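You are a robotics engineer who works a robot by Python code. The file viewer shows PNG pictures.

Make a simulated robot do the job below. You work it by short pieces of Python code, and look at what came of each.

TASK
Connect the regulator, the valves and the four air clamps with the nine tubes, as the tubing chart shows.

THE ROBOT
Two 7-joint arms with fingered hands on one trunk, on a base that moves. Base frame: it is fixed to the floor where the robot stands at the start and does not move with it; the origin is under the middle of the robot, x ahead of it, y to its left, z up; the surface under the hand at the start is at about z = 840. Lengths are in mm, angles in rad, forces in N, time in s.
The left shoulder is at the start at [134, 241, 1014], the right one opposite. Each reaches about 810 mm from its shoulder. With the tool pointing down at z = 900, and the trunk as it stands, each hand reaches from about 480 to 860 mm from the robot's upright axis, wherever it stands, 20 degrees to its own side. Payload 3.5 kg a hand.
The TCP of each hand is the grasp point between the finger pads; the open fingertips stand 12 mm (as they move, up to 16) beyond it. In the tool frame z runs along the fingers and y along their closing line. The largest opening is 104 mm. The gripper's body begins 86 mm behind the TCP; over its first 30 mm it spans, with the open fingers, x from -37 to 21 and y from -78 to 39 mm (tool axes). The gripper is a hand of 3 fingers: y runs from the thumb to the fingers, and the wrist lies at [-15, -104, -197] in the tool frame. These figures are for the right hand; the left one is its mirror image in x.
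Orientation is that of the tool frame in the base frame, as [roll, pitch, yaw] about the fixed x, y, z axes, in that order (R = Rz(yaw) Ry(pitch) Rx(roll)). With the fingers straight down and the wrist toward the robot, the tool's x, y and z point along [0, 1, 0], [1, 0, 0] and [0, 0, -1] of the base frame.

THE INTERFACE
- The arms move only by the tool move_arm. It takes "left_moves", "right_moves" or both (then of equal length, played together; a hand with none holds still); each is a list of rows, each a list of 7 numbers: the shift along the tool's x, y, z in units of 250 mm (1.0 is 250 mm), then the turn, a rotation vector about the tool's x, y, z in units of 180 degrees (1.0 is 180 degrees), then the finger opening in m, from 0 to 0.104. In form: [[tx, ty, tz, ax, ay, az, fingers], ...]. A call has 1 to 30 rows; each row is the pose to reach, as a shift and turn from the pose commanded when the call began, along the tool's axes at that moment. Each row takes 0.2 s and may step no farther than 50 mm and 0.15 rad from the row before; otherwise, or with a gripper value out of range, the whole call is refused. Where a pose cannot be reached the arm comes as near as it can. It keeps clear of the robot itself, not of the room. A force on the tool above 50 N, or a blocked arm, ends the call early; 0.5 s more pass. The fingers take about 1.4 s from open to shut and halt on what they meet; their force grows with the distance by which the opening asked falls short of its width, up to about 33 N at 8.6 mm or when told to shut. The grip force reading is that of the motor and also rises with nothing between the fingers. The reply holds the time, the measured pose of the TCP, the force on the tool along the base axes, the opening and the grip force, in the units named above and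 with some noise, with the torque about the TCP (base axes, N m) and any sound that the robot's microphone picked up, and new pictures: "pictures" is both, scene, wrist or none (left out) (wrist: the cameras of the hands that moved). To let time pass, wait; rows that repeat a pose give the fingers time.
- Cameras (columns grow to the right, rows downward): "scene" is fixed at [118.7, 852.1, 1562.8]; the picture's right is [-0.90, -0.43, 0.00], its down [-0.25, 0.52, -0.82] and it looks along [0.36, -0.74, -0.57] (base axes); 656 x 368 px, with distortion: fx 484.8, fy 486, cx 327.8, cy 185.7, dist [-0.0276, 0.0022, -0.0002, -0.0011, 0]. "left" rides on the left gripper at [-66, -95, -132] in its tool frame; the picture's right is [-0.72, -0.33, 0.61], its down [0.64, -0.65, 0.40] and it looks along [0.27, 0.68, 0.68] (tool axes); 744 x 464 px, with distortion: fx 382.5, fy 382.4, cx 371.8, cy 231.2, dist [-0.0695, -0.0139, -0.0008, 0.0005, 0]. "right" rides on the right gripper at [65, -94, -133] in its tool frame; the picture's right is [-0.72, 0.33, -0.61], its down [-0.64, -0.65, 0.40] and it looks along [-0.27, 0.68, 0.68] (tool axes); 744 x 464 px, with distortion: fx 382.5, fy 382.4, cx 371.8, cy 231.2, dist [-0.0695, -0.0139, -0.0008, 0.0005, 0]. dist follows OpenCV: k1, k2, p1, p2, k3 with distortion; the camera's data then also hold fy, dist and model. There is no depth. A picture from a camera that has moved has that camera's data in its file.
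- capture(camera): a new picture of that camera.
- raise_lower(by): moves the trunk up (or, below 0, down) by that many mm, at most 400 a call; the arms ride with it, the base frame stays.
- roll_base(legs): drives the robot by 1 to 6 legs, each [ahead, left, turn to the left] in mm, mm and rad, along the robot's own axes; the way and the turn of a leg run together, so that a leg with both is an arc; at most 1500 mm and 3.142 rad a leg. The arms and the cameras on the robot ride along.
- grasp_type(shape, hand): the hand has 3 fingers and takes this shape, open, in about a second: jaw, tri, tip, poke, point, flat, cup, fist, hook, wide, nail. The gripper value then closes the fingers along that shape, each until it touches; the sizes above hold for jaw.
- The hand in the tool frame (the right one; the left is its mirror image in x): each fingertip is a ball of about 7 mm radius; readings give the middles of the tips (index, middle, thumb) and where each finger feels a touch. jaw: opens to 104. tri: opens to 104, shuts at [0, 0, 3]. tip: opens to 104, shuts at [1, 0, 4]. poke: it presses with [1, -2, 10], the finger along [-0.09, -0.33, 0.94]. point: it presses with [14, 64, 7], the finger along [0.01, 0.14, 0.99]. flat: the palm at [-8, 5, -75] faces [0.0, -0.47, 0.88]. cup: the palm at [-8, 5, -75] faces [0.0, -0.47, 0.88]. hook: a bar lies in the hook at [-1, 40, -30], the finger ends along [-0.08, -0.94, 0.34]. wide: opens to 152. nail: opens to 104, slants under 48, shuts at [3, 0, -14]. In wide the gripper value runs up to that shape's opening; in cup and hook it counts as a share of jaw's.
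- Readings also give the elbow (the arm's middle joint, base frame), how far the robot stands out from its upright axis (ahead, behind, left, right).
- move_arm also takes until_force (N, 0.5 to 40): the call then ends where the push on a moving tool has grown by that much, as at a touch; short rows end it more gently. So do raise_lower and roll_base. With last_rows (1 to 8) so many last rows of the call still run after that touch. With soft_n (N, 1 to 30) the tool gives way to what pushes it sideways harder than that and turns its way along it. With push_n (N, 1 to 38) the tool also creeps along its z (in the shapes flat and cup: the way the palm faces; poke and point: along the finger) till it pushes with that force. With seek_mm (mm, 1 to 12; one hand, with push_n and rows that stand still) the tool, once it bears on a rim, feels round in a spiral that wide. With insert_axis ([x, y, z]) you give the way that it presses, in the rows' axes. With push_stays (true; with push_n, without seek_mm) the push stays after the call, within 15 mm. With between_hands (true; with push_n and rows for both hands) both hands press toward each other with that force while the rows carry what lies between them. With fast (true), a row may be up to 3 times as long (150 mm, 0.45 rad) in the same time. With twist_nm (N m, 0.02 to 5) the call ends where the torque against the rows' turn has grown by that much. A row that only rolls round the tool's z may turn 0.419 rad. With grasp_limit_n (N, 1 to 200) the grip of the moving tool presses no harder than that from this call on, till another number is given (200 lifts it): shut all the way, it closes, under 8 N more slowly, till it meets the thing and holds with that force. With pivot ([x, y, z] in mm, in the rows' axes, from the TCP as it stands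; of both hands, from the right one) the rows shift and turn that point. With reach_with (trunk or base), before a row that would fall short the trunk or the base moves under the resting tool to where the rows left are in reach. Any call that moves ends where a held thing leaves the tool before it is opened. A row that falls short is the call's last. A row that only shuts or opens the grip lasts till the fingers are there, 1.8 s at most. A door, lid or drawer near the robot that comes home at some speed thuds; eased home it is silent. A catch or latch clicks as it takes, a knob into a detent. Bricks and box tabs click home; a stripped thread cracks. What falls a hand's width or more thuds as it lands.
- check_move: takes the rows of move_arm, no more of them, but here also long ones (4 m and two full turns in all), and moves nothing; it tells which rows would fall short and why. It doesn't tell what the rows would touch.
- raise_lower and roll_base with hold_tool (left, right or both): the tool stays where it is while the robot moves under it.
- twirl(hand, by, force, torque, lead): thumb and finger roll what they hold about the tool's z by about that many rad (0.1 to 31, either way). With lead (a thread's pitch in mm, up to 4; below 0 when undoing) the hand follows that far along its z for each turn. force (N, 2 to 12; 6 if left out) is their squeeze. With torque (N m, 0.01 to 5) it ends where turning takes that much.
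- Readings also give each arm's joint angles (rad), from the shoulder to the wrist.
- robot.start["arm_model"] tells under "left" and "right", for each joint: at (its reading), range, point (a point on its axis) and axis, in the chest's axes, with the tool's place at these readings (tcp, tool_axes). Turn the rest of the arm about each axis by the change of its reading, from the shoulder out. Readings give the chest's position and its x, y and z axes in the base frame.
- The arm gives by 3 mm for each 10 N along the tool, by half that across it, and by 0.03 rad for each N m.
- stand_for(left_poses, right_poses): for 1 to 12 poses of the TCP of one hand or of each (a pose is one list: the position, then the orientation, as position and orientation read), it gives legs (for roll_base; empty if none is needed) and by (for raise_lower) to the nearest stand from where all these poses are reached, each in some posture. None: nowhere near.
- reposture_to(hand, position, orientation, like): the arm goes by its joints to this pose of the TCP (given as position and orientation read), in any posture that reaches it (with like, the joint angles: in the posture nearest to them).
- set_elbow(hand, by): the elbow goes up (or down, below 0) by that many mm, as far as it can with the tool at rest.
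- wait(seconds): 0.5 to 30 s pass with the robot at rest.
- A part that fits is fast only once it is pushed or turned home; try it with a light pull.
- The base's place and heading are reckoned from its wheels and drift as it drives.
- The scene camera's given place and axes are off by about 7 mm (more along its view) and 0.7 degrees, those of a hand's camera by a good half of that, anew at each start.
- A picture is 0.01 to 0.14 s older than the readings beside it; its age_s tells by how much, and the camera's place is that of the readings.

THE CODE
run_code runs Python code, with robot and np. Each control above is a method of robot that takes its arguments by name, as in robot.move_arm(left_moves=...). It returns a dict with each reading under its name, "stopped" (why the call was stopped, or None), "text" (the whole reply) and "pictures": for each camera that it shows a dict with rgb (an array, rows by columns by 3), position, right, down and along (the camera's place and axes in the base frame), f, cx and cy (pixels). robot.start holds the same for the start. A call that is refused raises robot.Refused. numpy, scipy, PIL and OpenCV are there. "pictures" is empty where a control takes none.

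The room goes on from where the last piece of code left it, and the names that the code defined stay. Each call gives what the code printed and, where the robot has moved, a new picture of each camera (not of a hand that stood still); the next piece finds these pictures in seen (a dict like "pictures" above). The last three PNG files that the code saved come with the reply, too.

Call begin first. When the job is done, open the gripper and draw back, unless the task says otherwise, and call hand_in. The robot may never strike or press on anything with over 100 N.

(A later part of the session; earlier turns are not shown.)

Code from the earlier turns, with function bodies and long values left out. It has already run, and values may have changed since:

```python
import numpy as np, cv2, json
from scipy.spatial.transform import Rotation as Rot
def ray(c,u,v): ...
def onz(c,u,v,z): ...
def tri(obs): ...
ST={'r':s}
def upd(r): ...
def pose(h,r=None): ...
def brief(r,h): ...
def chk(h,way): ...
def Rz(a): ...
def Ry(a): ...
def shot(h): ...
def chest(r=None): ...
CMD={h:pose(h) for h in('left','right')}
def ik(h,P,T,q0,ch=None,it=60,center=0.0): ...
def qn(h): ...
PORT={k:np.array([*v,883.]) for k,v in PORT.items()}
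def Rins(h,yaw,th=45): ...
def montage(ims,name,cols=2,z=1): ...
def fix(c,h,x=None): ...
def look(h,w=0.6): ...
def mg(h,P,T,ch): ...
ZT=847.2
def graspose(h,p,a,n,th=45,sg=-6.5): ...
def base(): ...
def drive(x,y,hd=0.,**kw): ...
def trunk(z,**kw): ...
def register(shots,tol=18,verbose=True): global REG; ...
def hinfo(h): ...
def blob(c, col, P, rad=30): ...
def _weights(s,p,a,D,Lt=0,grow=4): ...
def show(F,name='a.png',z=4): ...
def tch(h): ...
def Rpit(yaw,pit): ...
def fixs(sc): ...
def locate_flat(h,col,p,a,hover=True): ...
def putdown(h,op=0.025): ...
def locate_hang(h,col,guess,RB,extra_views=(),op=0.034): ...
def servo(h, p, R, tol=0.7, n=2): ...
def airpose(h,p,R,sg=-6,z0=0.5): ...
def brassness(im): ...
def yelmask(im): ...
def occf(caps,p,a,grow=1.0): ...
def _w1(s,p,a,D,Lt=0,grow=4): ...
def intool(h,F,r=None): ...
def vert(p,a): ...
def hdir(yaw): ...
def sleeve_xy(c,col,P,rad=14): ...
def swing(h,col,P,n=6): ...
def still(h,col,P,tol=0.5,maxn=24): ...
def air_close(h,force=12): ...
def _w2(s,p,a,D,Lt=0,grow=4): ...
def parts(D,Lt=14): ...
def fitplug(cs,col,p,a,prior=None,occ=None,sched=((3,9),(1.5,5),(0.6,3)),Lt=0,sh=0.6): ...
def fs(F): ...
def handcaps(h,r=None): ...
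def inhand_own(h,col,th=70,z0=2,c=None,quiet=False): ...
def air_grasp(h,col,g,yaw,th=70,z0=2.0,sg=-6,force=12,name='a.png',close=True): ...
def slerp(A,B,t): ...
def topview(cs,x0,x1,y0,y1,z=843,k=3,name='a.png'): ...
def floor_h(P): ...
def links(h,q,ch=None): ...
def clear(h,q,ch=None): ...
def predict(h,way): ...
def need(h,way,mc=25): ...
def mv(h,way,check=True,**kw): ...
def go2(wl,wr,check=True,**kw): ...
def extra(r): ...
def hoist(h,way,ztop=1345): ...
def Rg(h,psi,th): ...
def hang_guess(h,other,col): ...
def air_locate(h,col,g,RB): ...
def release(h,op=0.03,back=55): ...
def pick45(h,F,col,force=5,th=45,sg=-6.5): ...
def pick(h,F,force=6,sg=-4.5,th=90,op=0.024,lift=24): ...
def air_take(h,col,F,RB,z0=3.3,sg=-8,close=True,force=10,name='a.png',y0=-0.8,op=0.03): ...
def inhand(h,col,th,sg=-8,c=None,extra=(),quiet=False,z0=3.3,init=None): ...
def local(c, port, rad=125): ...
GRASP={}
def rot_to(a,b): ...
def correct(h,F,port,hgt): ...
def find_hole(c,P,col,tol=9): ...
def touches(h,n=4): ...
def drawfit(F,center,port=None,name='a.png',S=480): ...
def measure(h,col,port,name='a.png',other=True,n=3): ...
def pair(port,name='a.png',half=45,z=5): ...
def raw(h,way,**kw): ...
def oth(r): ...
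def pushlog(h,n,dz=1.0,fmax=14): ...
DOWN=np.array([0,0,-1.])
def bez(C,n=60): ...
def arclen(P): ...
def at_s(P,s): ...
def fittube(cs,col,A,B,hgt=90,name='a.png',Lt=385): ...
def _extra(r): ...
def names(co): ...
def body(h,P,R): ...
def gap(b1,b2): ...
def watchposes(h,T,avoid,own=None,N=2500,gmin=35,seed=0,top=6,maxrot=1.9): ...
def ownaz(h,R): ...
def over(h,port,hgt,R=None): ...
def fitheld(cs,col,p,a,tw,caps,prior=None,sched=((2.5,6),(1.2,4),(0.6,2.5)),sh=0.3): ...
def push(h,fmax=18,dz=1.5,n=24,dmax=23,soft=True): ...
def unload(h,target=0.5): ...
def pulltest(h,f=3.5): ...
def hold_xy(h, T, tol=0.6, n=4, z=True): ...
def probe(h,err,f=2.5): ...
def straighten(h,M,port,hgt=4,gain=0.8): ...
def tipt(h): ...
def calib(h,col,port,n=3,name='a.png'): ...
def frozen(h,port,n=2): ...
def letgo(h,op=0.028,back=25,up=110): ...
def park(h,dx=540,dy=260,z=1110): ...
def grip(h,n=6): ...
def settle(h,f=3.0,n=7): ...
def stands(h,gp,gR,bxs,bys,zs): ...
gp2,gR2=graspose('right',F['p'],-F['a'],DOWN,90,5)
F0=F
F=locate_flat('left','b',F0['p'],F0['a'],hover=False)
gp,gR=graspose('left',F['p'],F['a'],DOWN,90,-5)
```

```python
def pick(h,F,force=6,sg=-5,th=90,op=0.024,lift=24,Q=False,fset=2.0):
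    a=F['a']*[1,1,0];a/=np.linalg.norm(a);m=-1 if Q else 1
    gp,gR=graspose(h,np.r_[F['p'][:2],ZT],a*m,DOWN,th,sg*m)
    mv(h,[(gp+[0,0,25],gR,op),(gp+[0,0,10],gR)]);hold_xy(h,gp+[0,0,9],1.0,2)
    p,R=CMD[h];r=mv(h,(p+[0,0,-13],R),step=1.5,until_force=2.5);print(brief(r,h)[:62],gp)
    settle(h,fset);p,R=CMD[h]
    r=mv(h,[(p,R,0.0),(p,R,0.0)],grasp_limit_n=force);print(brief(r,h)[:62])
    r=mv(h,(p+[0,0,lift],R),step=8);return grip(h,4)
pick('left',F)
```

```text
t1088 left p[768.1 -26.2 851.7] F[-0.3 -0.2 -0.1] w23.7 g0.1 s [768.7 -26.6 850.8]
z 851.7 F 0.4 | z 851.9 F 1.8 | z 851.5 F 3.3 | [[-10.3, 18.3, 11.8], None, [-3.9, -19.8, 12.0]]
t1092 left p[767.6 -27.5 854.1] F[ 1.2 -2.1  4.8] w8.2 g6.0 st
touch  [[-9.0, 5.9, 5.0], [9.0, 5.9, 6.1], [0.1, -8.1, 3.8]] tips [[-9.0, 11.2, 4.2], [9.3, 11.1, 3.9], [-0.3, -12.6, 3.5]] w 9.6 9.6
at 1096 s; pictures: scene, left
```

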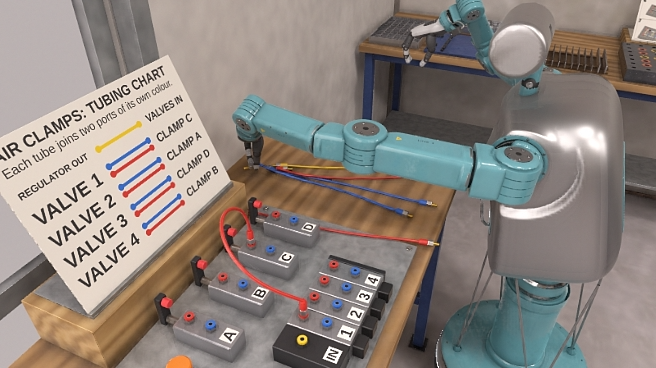

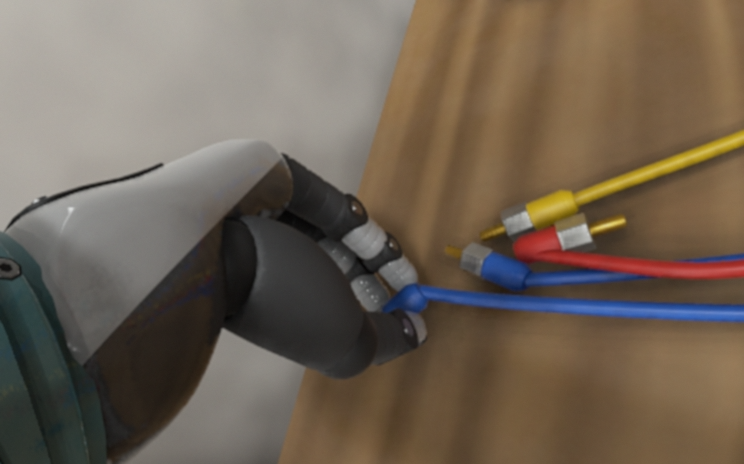

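```python
p,R=CMD['left'];mv('left',[(p+[-10,8,45],R),(np.array([690,-10,960.]),Rpit(-30,5))],step=12,astep=0.06);print(tch('left'))
trunk(1130);print(tch('left'),pose('left')[0])
mv('left',(np.array([630,-15,1080.]),Rpit(-15,15)),step=12,astep=0.06)
trunk(1195,hold_tool='left')
drive(-100,-105,hold_tool='left');print(tch('left'),pose('left')[0],pose('right')[0])
hoist('left',[([555,-25,1220],Rpit(10,55))])
mv('right',([470,-240,1080],Rins('right',85,45)))
g=hang_guess('right','left','b')
```

```text
t1098 [[-8.8, 5.8, 4.3], [8.3, 6.5, 6.0], [-0.5, -7.9, 4.1]] g5.8 w9.6 T[-0.03, 0.02, 0.02]
chest [72.8, -250.3, 1128.3] None
t1100 [[-8.6, 6.1, 4.6], [8.8, 6.3, 6.6], [-0.4, -8.0, 4.2]] g5.7 w9.6 T[0.05, 0.04, 0.0] [ 690.2   -9.7 1043.9]
chest [50.2, -252.1, 1192.6] None
base [-97.4, -107.3, 0.006] None []
t1108 [[-9.0, 7.1, 5.3], [8.6, 6.0, 6.0], [0.3, -7.7, 3.7]] g5.7 w9.7 T[0.0, 0.0, -0.03] [ 631.   -14.1 1081. ] [ 406.  -381.2 1189.6]
t1111 [[-8.7, 4.7, 3.9], [8.6, 6.3, 5.6], [0.6, -8.2, 3.6]] g6.1 w9.7 T[0.0, 0.01, -0.03]
t1121 [[-9.1, 4.6, 3.8], [8.5, 6.1, 6.0], [0.5, -7.4, 5.0]] g6.3 w9.8 T[0.0, 0.03, 0.0]
guess [555.8 -39.6 931. ] top [ 560.5  -39.5 1343. ] 6.2
at 1124 s; pictures: scene, right, left
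```

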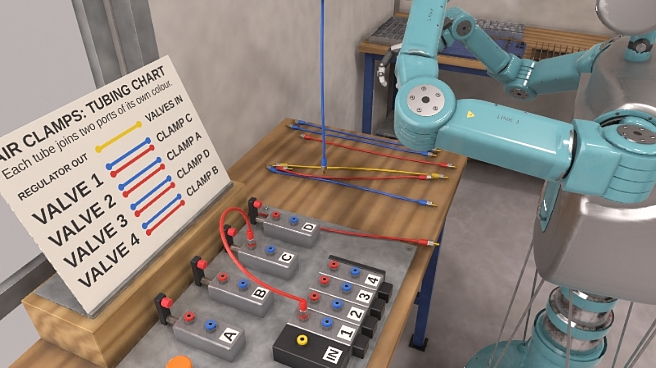

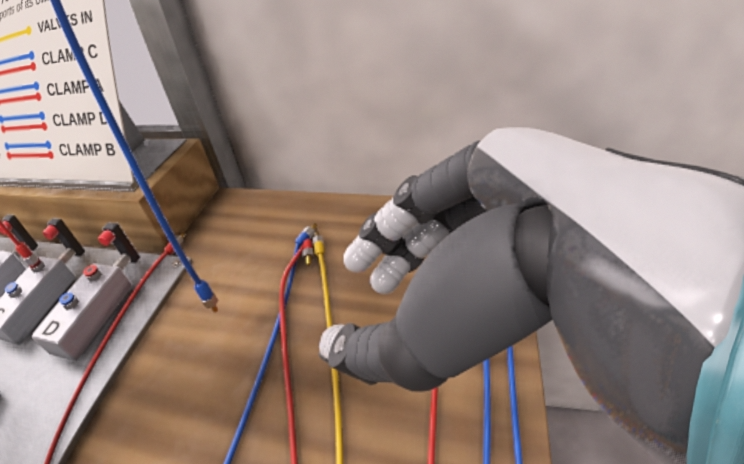

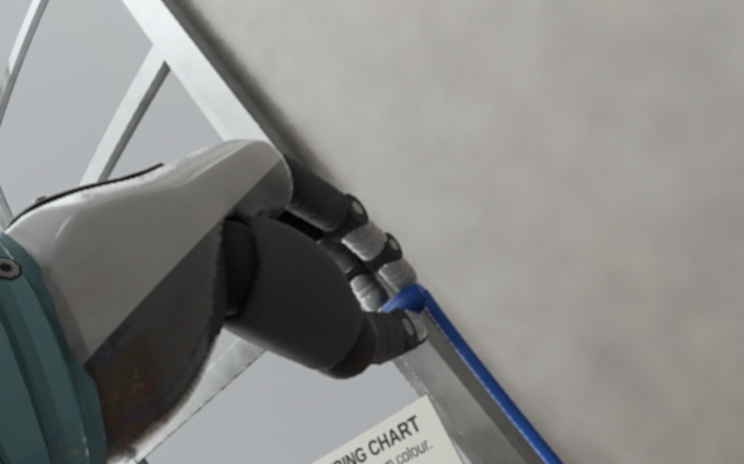

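```python
F=air_locate('right','b',g,90)
RB=Rg('right',0,24)
F2=air_take('right','b',F,RB,close=False);show(F2,'b.png');print(tch('left'))
```

```text
hang [0.5, 0.5] p[560.9 -36.5 926.4] a[  0.8   0.1 -57.3] cost 4.5 off[0.4, 0.4] dr[-0.4 -0.6] b[0.43, 0.66]
waited 5
3 views p[560.4 -38.  927.9] a[  0.9   0.3 -57.3] cost 5.3 off[0.5, 1.2, 1.1] dr[-0.5 -0.6 -0.5] b[0.42, 0.65, 0.2]
near p[560.2 -38.3 927.9] a[  0.3  -0.1 -57.3] cost 0.5 off[0.0] dr[-0.4] b[0.0]
nudge [ 1.  -0.3 -2.1]
t1141 [[-9.1, 5.9, 4.6], [8.3, 4.8, 6.0], [0.2, -8.5, 4.4]] g5.9 w8.6 T[0.02, 0.0, -0.02]
at 1141 s; pictures: scene, right, b.png
```

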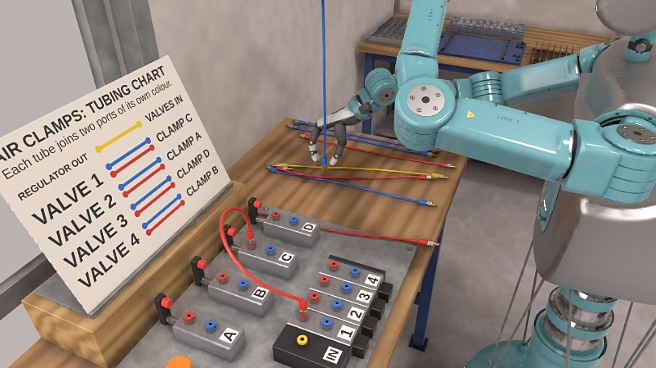

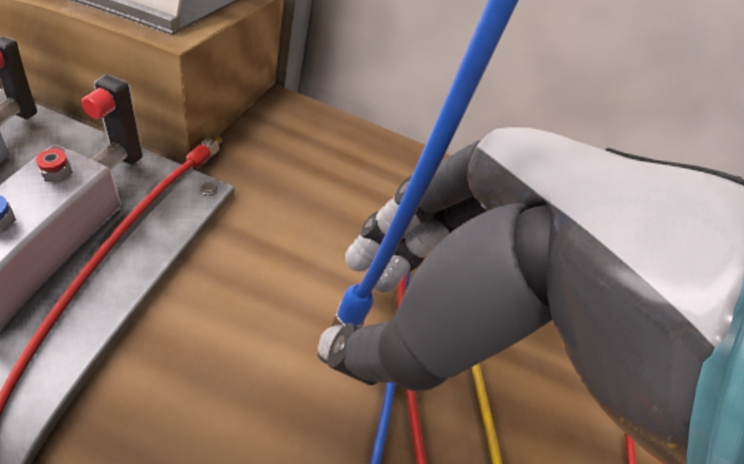

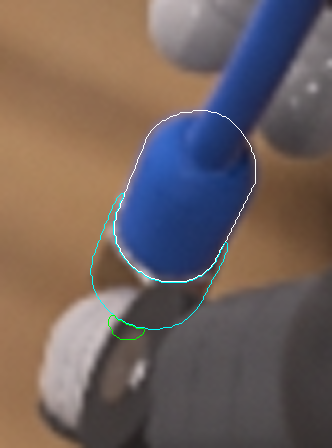

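```python
def soft_close(t,h,side):
    mv(t,[(*CMD[t],0.0),(*CMD[t],0.0)],grasp_limit_n=2);print(tch(t),tch(h))
    T=ST['r'].get(t+'_touch')
    if not T: raise RuntimeError('nothing in the fingers')
    p,R=CMD[h];mv(h,(p+[0,side*12,-12],R),step=4);print(tch(t))
    air_close(t,10);print(tch(h))
soft_close('right','left',1)
```

```text
t1142 [[6.3, 6.5, 4.2], [-3.2, 3.5, 8.0], [1.1, -6.9, 3.4]] g2.2 w6.1 T[0.03, 0.0, -0.02] t1142 [[-8.9, 5.4, 4.9], [8.5, 5.2, 5.5], [-0.4, -7.6, 4.0]] g5.8 w8.6 T[-0.02, -0.01, 0.0]
t1144 [[6.0, 7.4, 2.7], [-3.4, 3.9, 6.3], [0.3, -5.5, 3.4]] g2.3 w6.2 T[0.01, 0.0, -0.01]
t1144 [[6.3, 7.3, 3.9], [-3.9, 3.3, 6.9], [2.5, -6.2, 3.6]] g5.7 w5.2 T[0.0, 0.06, -0.01]
t1146 [[7.3, 7.9, 4.0], [-3.7, 2.7, 4.0], [0.7, -4.3, 3.1]] g9.2 w3.1 T[-0.02, -0.02, -0.03]
t1146 [[-8.3, 5.1, 5.9], [9.4, 4.7, 4.8], [0.3, -6.5, 5.9]] g6.0 w7.4 T[0.0, 0.0, 0.01]
at 1146 s; pictures: scene, right, left
```

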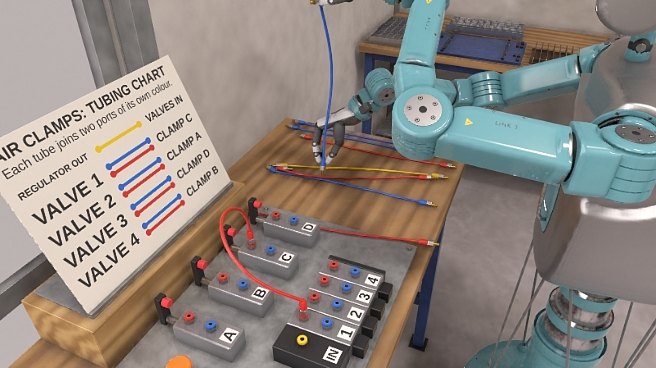

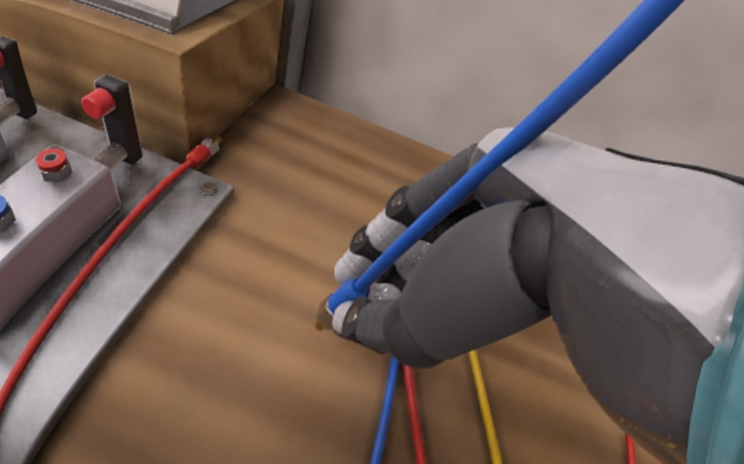

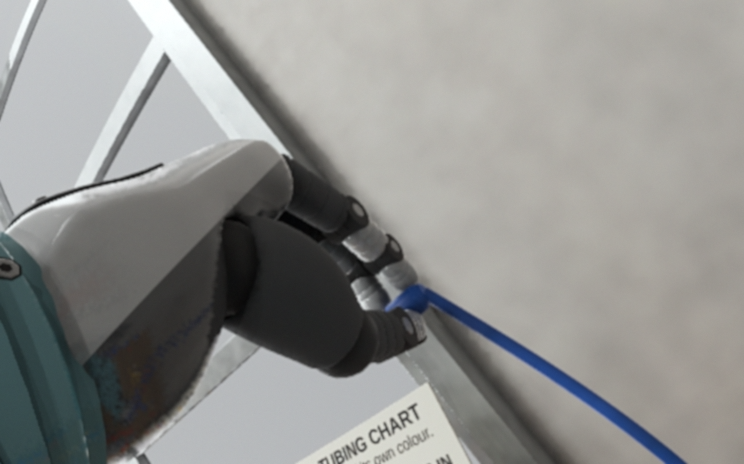

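```python
def two(t,h,wt,wh,**kw): return go2(*((wt,wh) if t=='left' else (wh,wt)),**kw)
def to_rod(t,h,x=560,y=None):
    m=1 if h=='left' else -1;y0=pose(t)[0][1];y=base()[1]-m*115 if y is None else y
    steps=[((0.15,960,24,0),(110,360,Rpit(10*m,45))),((0.4,1010,20,0),(215,265,slerp(Rpit(10*m,35),Rg(h,0,55),0.2))),((0.7,1080,12,5),(280,110,slerp(Rpit(0,25),Rg(h,0,55),0.5))),
           ((0.9,1150,6,10),(275,-60,Rg(h,0,50))),((1,1195,2,15),(235,-185,Rg(h,0,55)))]
    for (f,z,th,pit),(dy,dz,Rh) in steps:
        pt=np.array([x,y0+(y-y0)*f,z]);two(t,h,(pt,Ry(-pit)@Rg(t,0,th)),(pt+[0,m*dy,dz],Rh),step=16,astep=0.08);print(tch(t)[:70],'|',tch(h)[:70])
        if not ST['r'].get(h+'_touch'): print('holder lost it');break
to_rod('right','left')
```

```text
t1147 [[6.8, 8.0, 3.6], [-3.5, 3.0, 3.5], [2.5, -5.2, 2.8]] g7.1 w4.2  | t1147 [[-9.3, 5.3, 4.8], [9.4, 5.0, 5.0], [0.2, -7.6, 6.2]] g5.7 w7.3 
t1148 [[6.9, 8.1, 3.8], [-3.1, 2.0, 5.5], [2.2, -5.1, 3.0]] g6.9 w3.2  | t1148 [[-9.3, 5.3, 5.2], [8.8, 5.3, 5.3], [0.7, -8.6, 5.0]] g6.3 w7.3 
t1150 [[5.7, 7.8, 3.7], [-3.9, 3.4, 5.0], [2.2, -4.7, 3.1]] g7.0 w4.3  | t1150 [[-8.6, 5.4, 4.6], [9.1, 5.0, 4.9], [-0.5, -6.6, 5.5]] g6.2 w8.7
t1152 [[7.1, 7.4, 3.6], [-4.0, 2.2, 4.9], [1.7, -4.9, 3.3]] g7.7 w3.9  | t1152 [[-8.8, 4.3, 4.8], [9.0, 5.1, 4.5], [0.2, -6.6, 5.5]] g6.3 w8.7 
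t1154 [[7.1, 8.1, 4.6], [-4.1, 2.0, 6.6], [1.9, -5.1, 2.8]] g8.2 w3.9  | t1154 [[-8.7, 4.8, 4.1], [9.5, 4.8, 6.0], [-1.6, -6.7, 4.6]] g5.9 w8.9
at 1154 s; pictures: scene, right, left
```

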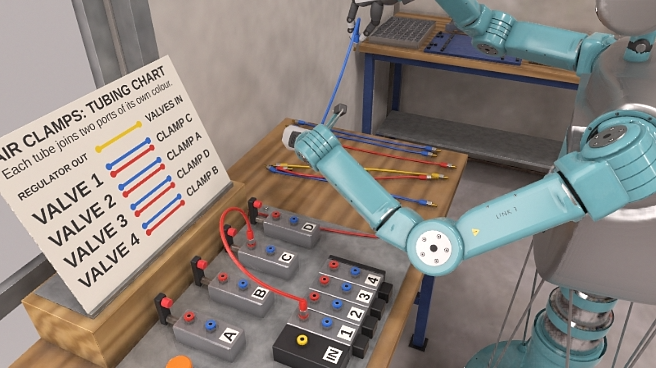

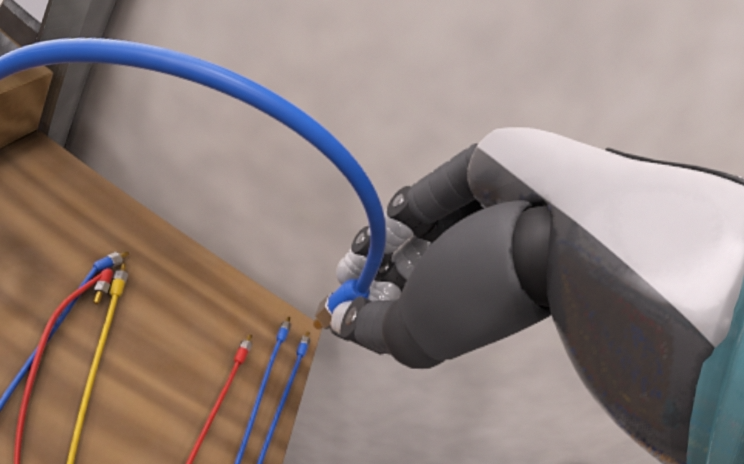

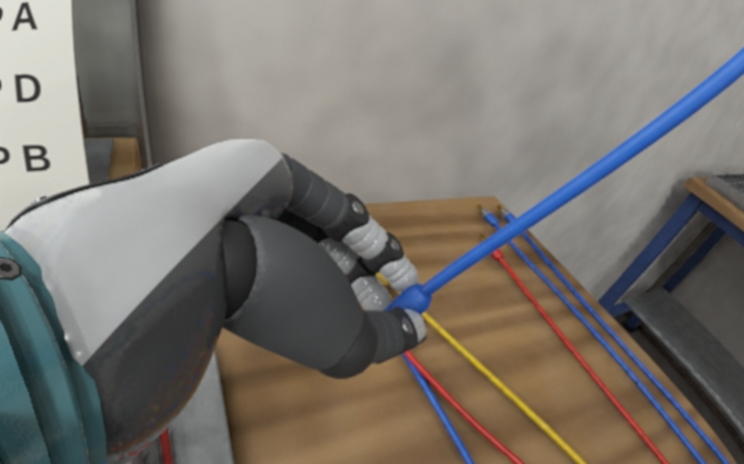

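```python
p,R=CMD['left'];mv('left',[(p,R,0.034),(p,R,0.034)],strict=False);mv('left',(p+[0,70,45],R),step=15)
upd(robot.wait(seconds=2));print(hinfo('right'))
cs_=[]
for i in range(3): cs_.append(look('left',0.5))
montage(cs_+[shot('right')],'a.png',2)
```

```text
right tips [[9.9, 10.7, 4.1], [-8.5, 4.4, 4.5], [0.2, -10.9, 2.5]] touch [[6.5, 8.0, 4.4], [-4.4, 1.3, 7.7], [2.4, -4.7, 3.3]] w 4.0 g 9.6 []
at 1162 s; pictures: scene, left, a.png
```

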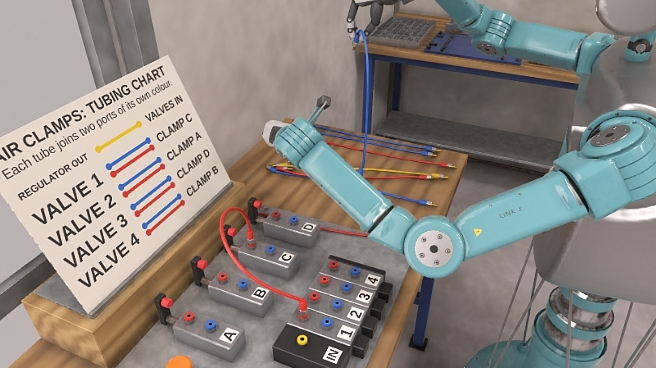

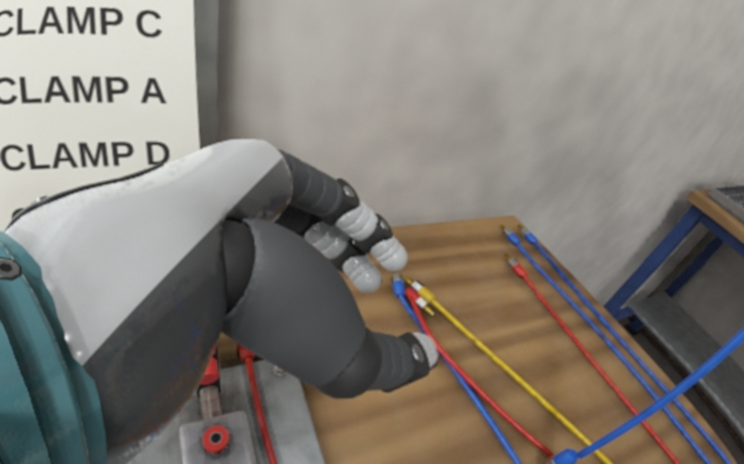

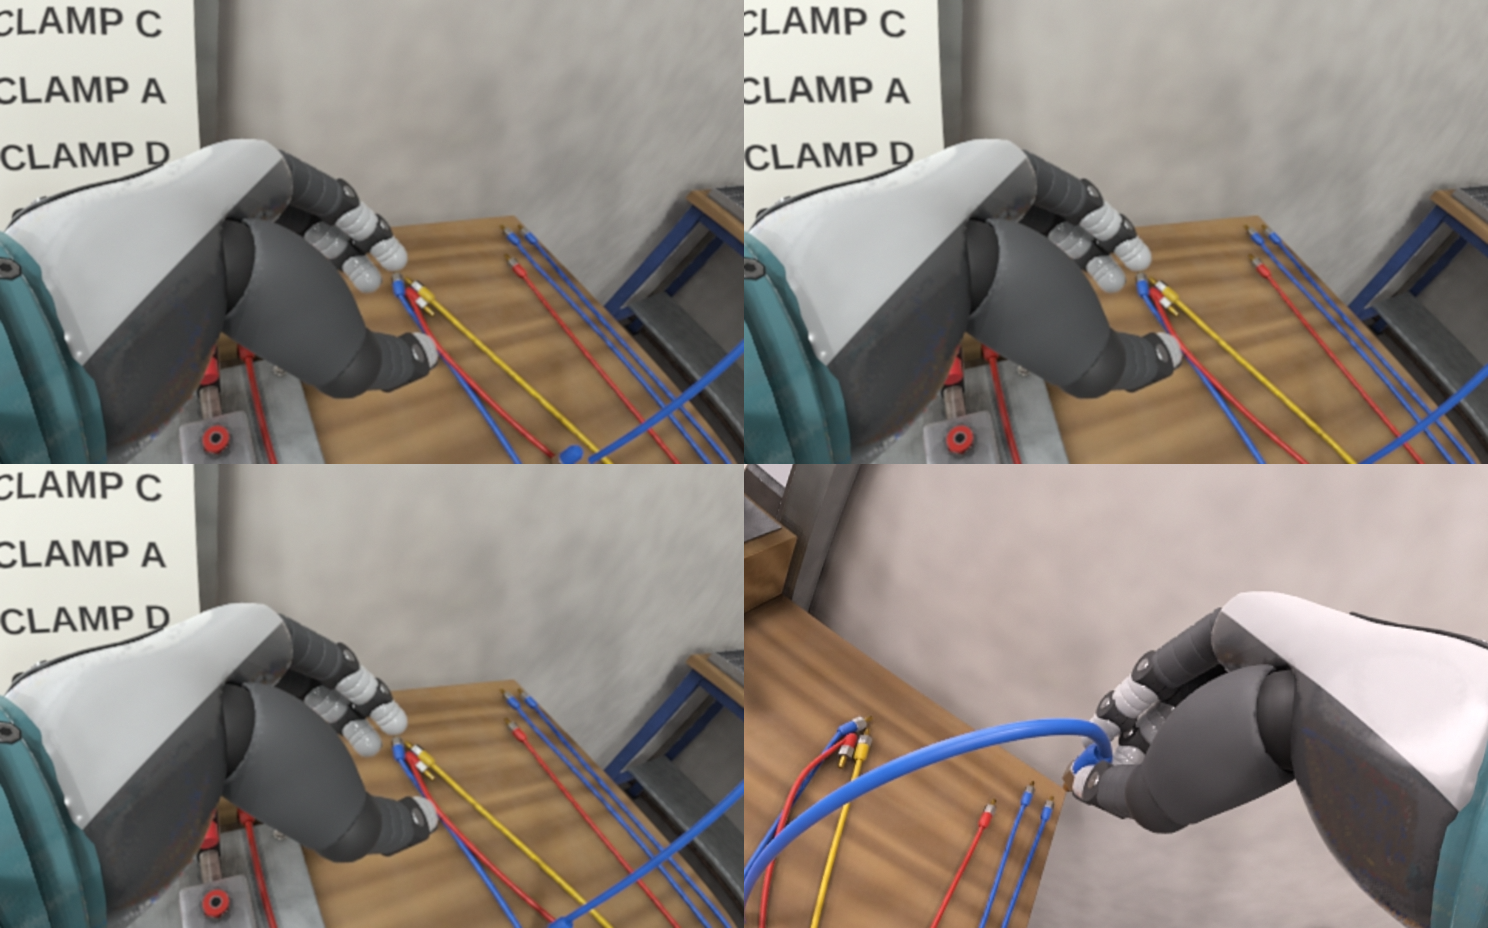

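```python
P0,e=tri([(fixs(seen['scene']),362,173),(fix(seen['left'],'left'),567,457)]);print(P0,e,pose('right')[0])
p,R=CMD['right'];R2=Ry(-4)@Rg('right',0,2);print(chk('right',(p,R2))[:100])
```

```text
[ 493.7 -128.1  868.8] [2.8, 2.8] [ 561.4 -221.9 1193.6]
every row is in reach
right fingertips at the last pose, as now bent (base frame): [[572.0, -213.0,
at 1164 s; pictures: scene
```

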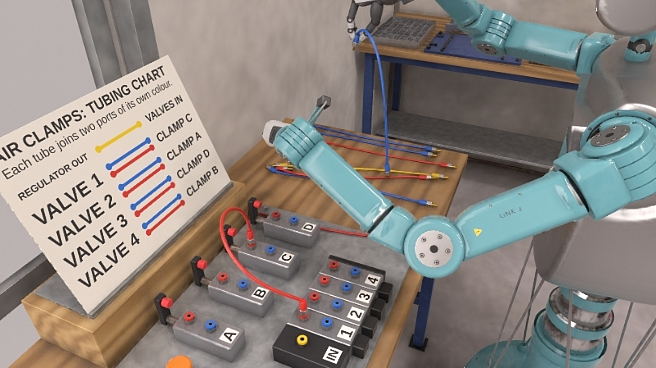

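```python
for z in(1280,1310):
  for pit in(10,25,40):
    for th in(-15,-35):
        R2=Ry(-pit)@Rg('right',0,th);q,e1,e2,mm,_=ik('right',np.array([590,-200,z]),R2,qn('right'),center=0.3);print(z,pit,th,'%.1f %.2f'%(e1,mm),end=' | ')
R2=Ry(-20)@Rg('right',0,-25)
mv('right',[(p+[10,0,50],CMD['right'][1]),(np.array([590,-200,1305]),R2)],step=5,astep=0.03);upd(robot.wait(seconds=4));print(hinfo('right'))
cs_=[]
for i in range(4): upd(robot.wait(seconds=.5));cs_.append(shot('scene')['rgb'][:260,230:480])
montage(cs_,'a.png',4,1.6)
```

```text
1280 10 -15 0.0 0.30 | 1280 10 -35 11.0 0.04 | 1280 25 -15 0.0 0.50 | 1280 25 -35 0.0 0.35 | 1280 40 -15 0.0 0.51 | 1280 40 -35 0.0 0.34 | 1310 10 -15 8.9 0.07 | 1310 10 -35 24.6 0.00 | 1310 25 -15 0.0 0.50 | 1310 25 -35 0.0 0.30 | 1310 40 -15 0.0 0.51 | 1310 40 -35 0.0 0.37 | right tips [[9.3, 11.5, 3.9], [-8.6, 4.8, 3.1], [0.6, -10.2, 2.9]] touch [[6.7, 7.1, 3.8], [-5.2, 1.7, 8.9], [1.9, -5.1, 3.2]] w 4.2 g 10.0 []
at 1180 s; pictures: scene, right, a.png
```

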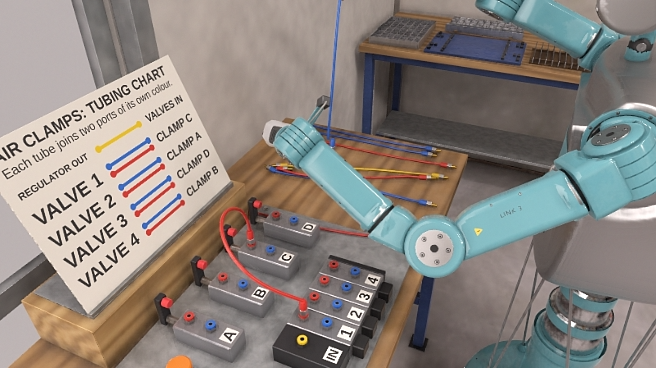

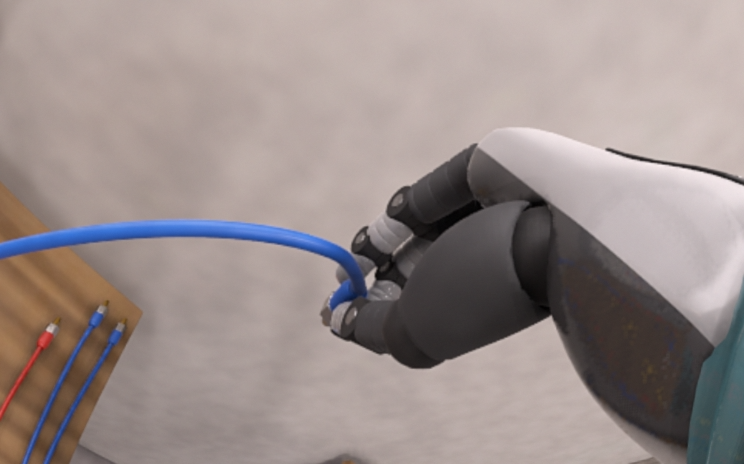

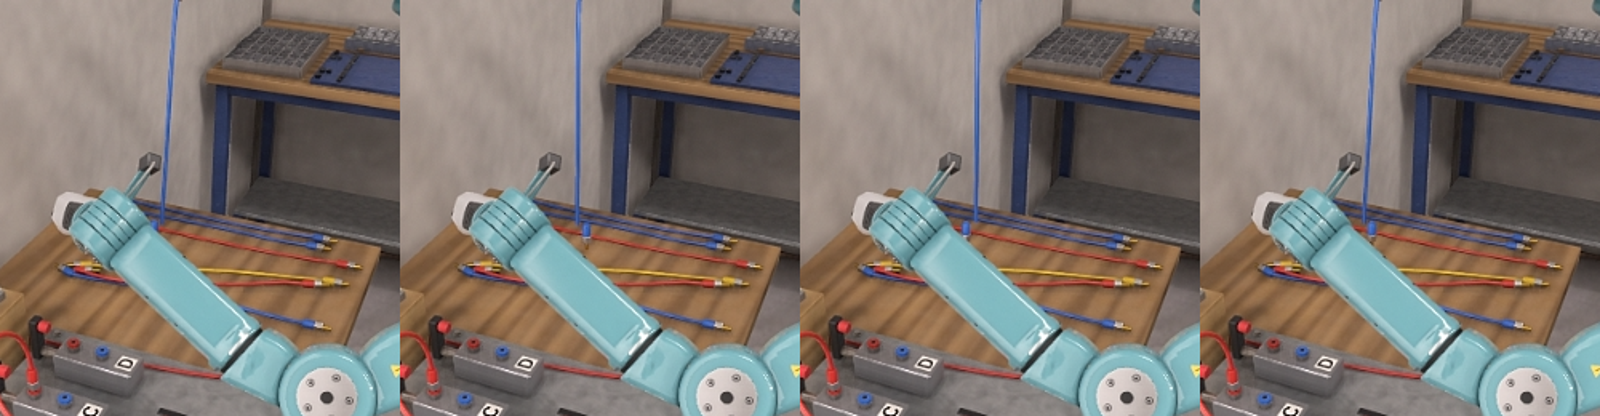

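```python
mv('left',([470,110,1080],Rins('left',-85,45)))
def hang2(h,col,guess,rad=60):
    c=fix(look(h),h);sc=fixs(shot('scene'));b=blob(c,col,guess,rad);o,d=ray(c,b[0],b[1]);t=(guess[:2]-o[:2])@d[:2]/(d[:2]@d[:2]);return c,o+d*t
p,R=CMD['right']
mv('right',(p+[0,0,-85],R),step=10);mv('right',(p+[0,0,-112],R),step=4);upd(robot.wait(seconds=3));c1=shot('left');s1=shot('scene')
montage([c1,s1],'a.png',2)
```

```text
at 1190 s; pictures: scene, right, left, a.png
```

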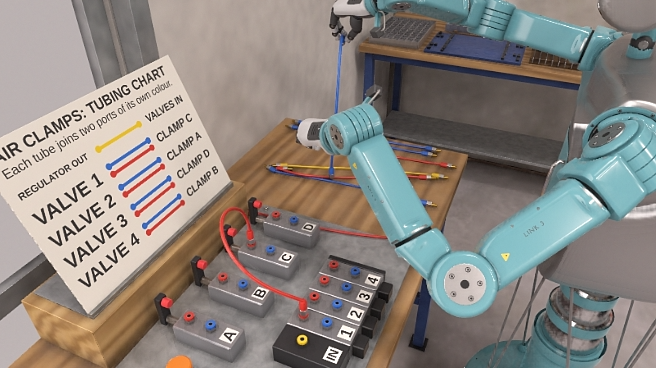

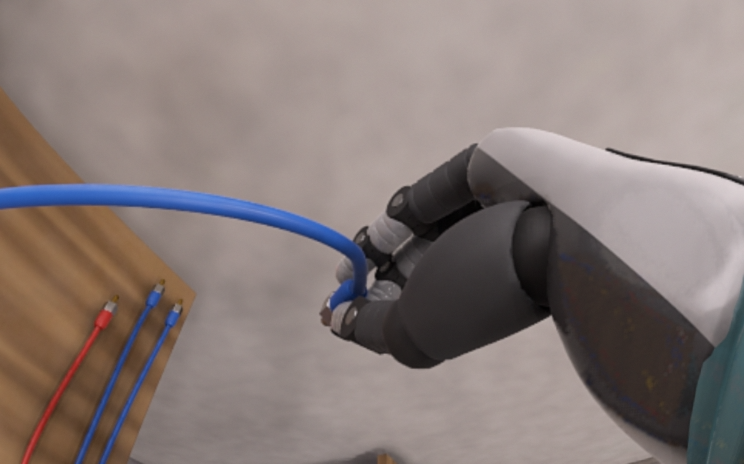

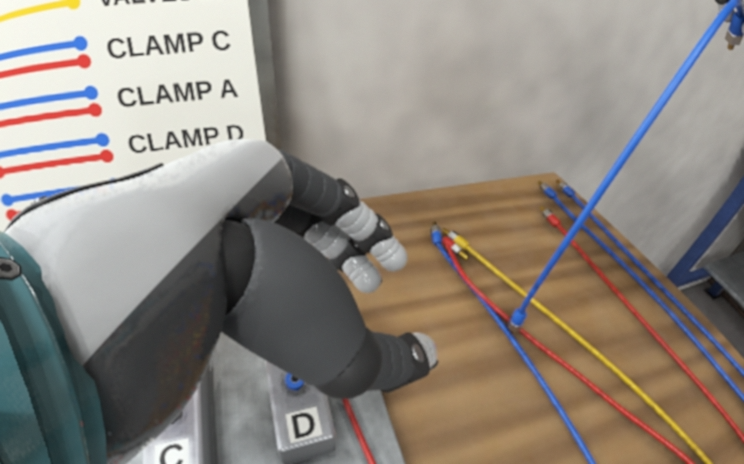

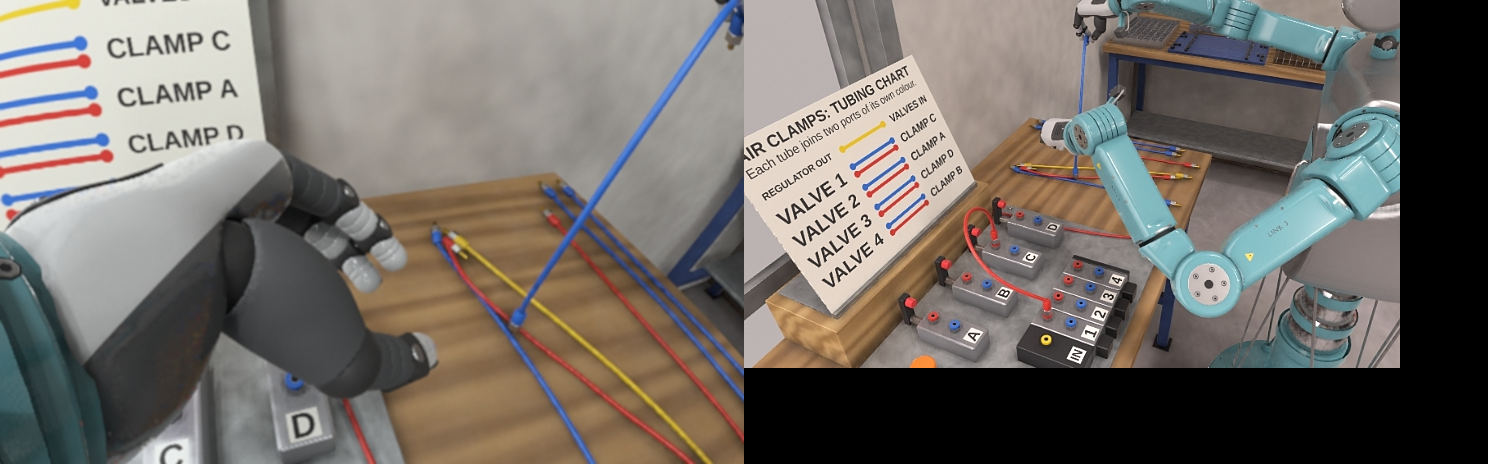

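```python
g0=onz(fix(c1,'left'),519,317,873);print(g0)
p,R=CMD['right']
for dz in(8,16,24): mv('right',(p+[0,0,dz],R),step=2);upd(robot.wait(seconds=.6))
mv('right',(p+[0,0,85],R),step=4);upd(robot.wait(seconds=1))
c,g=hang2('left','b',g0+[0,0,80],45);g=g-[0,0,9];print(g)
F=air_locate('left','b',g,-90)
RB=Rg('left',0,24)
F2=air_take('left','b',F,RB,close=False);show(F2,'b.png');print(tch('right'))
```

```text
[565.3 -90.  873. ]
[556.4 -96.5 916.1]
hang [1.0, 1.0] p[553.4 -93.2 921.4] a[ -0.4   0.1 -57.3] cost 6.9 off[0.8, 0.8] dr[ 0.  -0.2] b[0.38, 0.81]
  raising elbow: left arm clearance 42 q [ 1.1  0.2 -0.7  1.3  0.6 -1.2  0.8]
3 views p[554.2 -93.5 921.5] a[ -0.3   0.1 -57.3] cost 7.0 off[1.2, 0.7, 1.0] dr[ 0.  -0.2 -0.1] b[0.39, 0.8, 0.0]
waited 9
near p[552.9 -95.1 921. ] a[  0.2   0.1 -57.3] cost 0.3 off[0.0] dr[-0.5] b[0.0]
nudge [-2.2 -0.5 -3. ]
t1226 [[6.3, 8.4, 3.9], [-4.6, 3.3, 8.8], [1.9, -5.9, 3.6]] g10.2 w3.7 T[-0.01, -0.04, 0.02]
at 1226 s; pictures: scene, right, left, b.png
```

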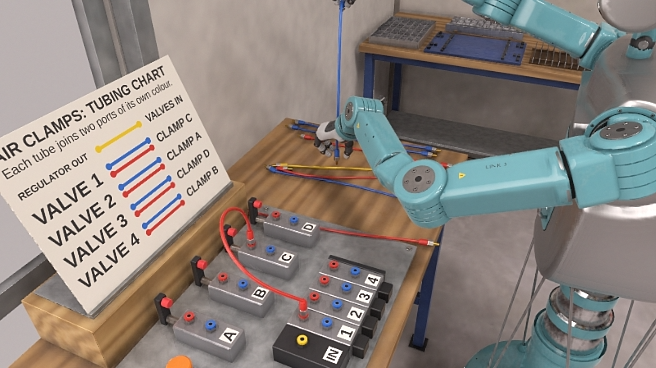

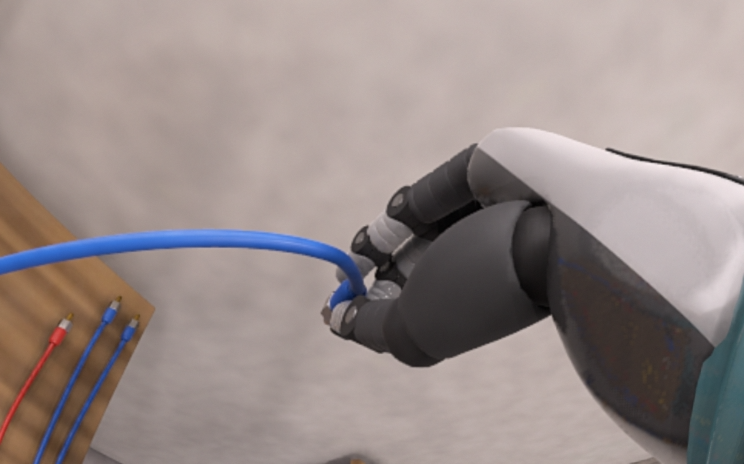

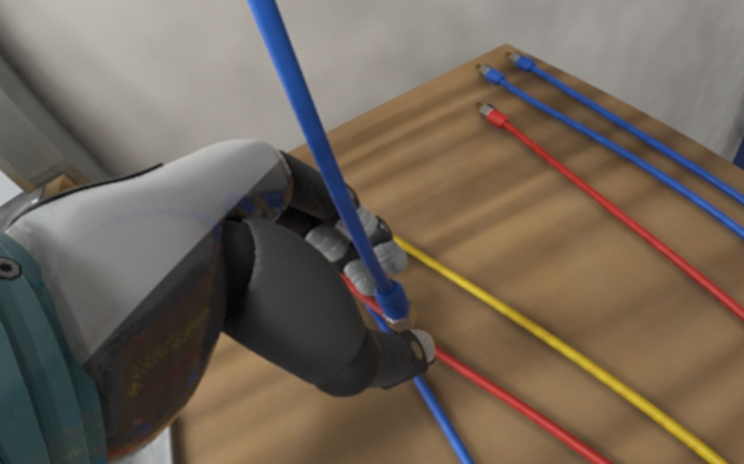

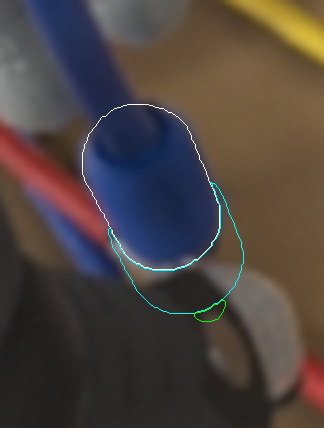

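```python
air_close('left',10);print(tch('right'))
def to_carry(t,h,z=1090,x=None):
    # t holds the stiff end (now high), h the swivel end (now low)
    m=1 if h=='left' else -1;b=base();x=b[0]+600 if x is None else x;y=b[1]
    pt,Rt=CMD[t];ph,Rh=CMD[h];Rt2=Rg(t,0,10)
    two(t,h,(np.array([(x+pt[0])/2,y-m*125,z+130]),slerp(Rt,Rt2,0.5)),(np.array([(x+ph[0])/2,y+m*90,z-90]),Rh),step=14,astep=0.07)
    two(t,h,(np.array([x,y-m*140,z]),Rt2),(np.array([x,y+m*140,z]),Rg(h,0,24)),step=14,astep=0.07);print(tch(t),'|',tch(h))
to_carry('right','left')
```

```text
t1228 [[-6.6, 3.8, 2.7], [3.8, 3.5, 6.9], [0.2, -7.7, 4.2]] g5.6 w5.0 T[0.0, -0.01, 0.04]
t1230 [[-6.8, 4.5, 3.0], [4.0, 5.6, 7.4], [-1.1, -5.8, 3.5]] g10.1 w3.4 T[-0.02, 0.0, 0.04]
t1230 [[7.6, 8.0, 4.6], [-4.5, 3.0, 10.2], [2.3, -5.1, 3.4]] g10.2 w3.8 T[-0.04, -0.01, 0.0]
t1234 [[5.9, 8.0, 3.9], [-4.1, 3.1, 7.8], [2.0, -4.2, 2.1]] g7.4 w4.8 T[0.0, 0.02, 0.01] | t1234 [[-6.3, 5.5, 2.2], [5.0, 4.9, 7.8], [0.0, -6.2, 3.7]] g10.3 w4.5 T[0.0, -0.01, 0.01]
at 1234 s; pictures: scene, right, left
```

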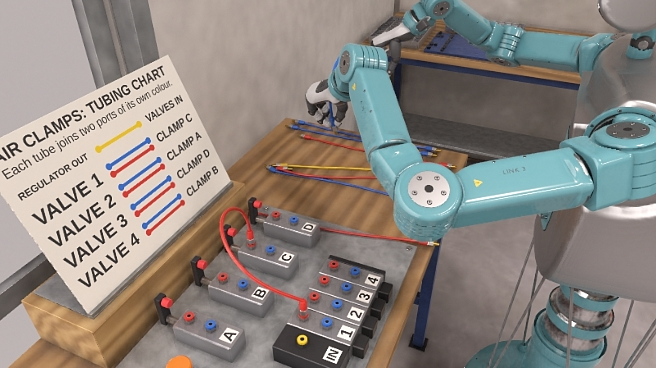

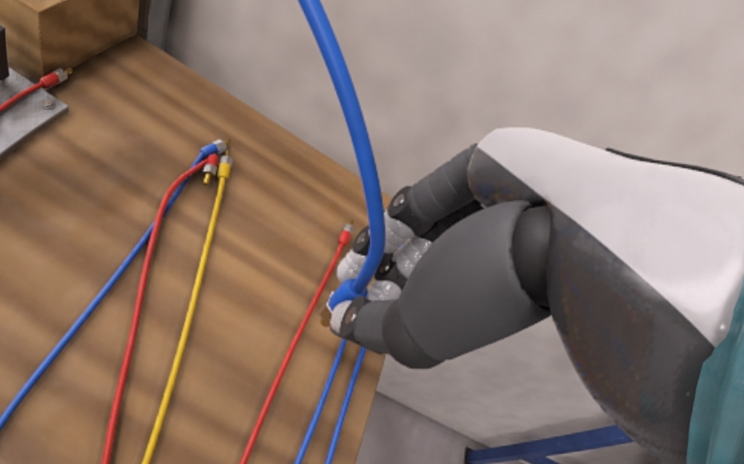

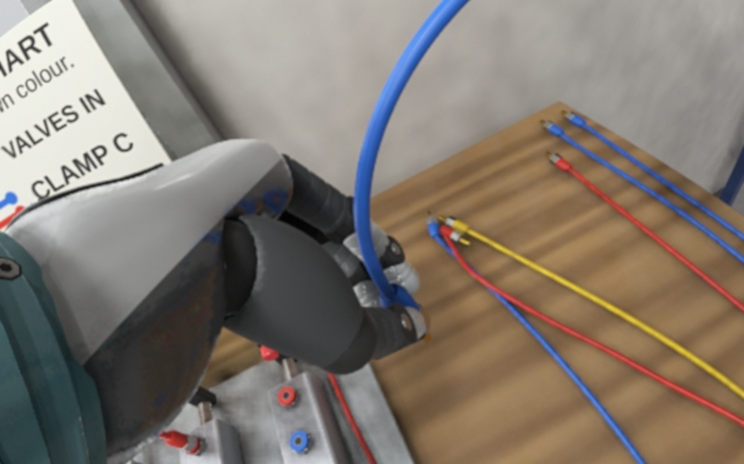

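```python
def nomgrasp(h,th=20,x=0.3,y=0.5):
    m=1 if h=='right' else -1;t=np.radians(th);at=np.array([-m*np.sin(t),0,np.cos(t)]);GRASP[h]=(np.array([x*m,y,3.8])+8*at,at)
nomgrasp('right',15,2,1.5);nomgrasp('left',18)
drive(-130,330);print(tch('right'),tch('left'))
upd(robot.wait(seconds=1));cR=fix(shot('right'),'right');cL=fix(shot('left'),'left');register([cL,cR],tol=22);print(PORT['Cb'],PORT['b1'])
for psi in(-20,0,20):
    gp,gR=over('right','Cb',10,Rg('right',psi,15));print('R',psi,mg('right',gp,gR,chest()))
for psi in(0,20,40):
    gp,gR=over('left','b1',10,Rg('left',psi,18));print('L',psi,mg('left',gp,gR,chest()))
sc=fixs(shot('scene'));montage([cL,cR],'b.png',2)
```

```text
base [-129.0, 322.7, -0.0] None []
t1238 [[4.9, 7.6, 4.2], [-3.5, 3.1, 8.7], [0.5, -4.7, 2.6]] g7.2 w3.9 T[-0.01, -0.03, 0.0] t1238 [[-7.2, 5.7, 2.4], [4.9, 3.6, 7.7], [-0.2, -6.3, 4.4]] g7.0 w4.5 T[0.01, -0.01, 0.0]
REG [-15.22, 28.81, 3.42, 2.28] n 17 rms 1.21
[523.2 269.5 907. ] [334.8 382.4 907.4]
R -20 0.71
R 0 0.78
R 20 0.77
L 0 0.33
L 20 0.32
L 40 0.20
at 1239 s; pictures: scene, right, left, b.png
```

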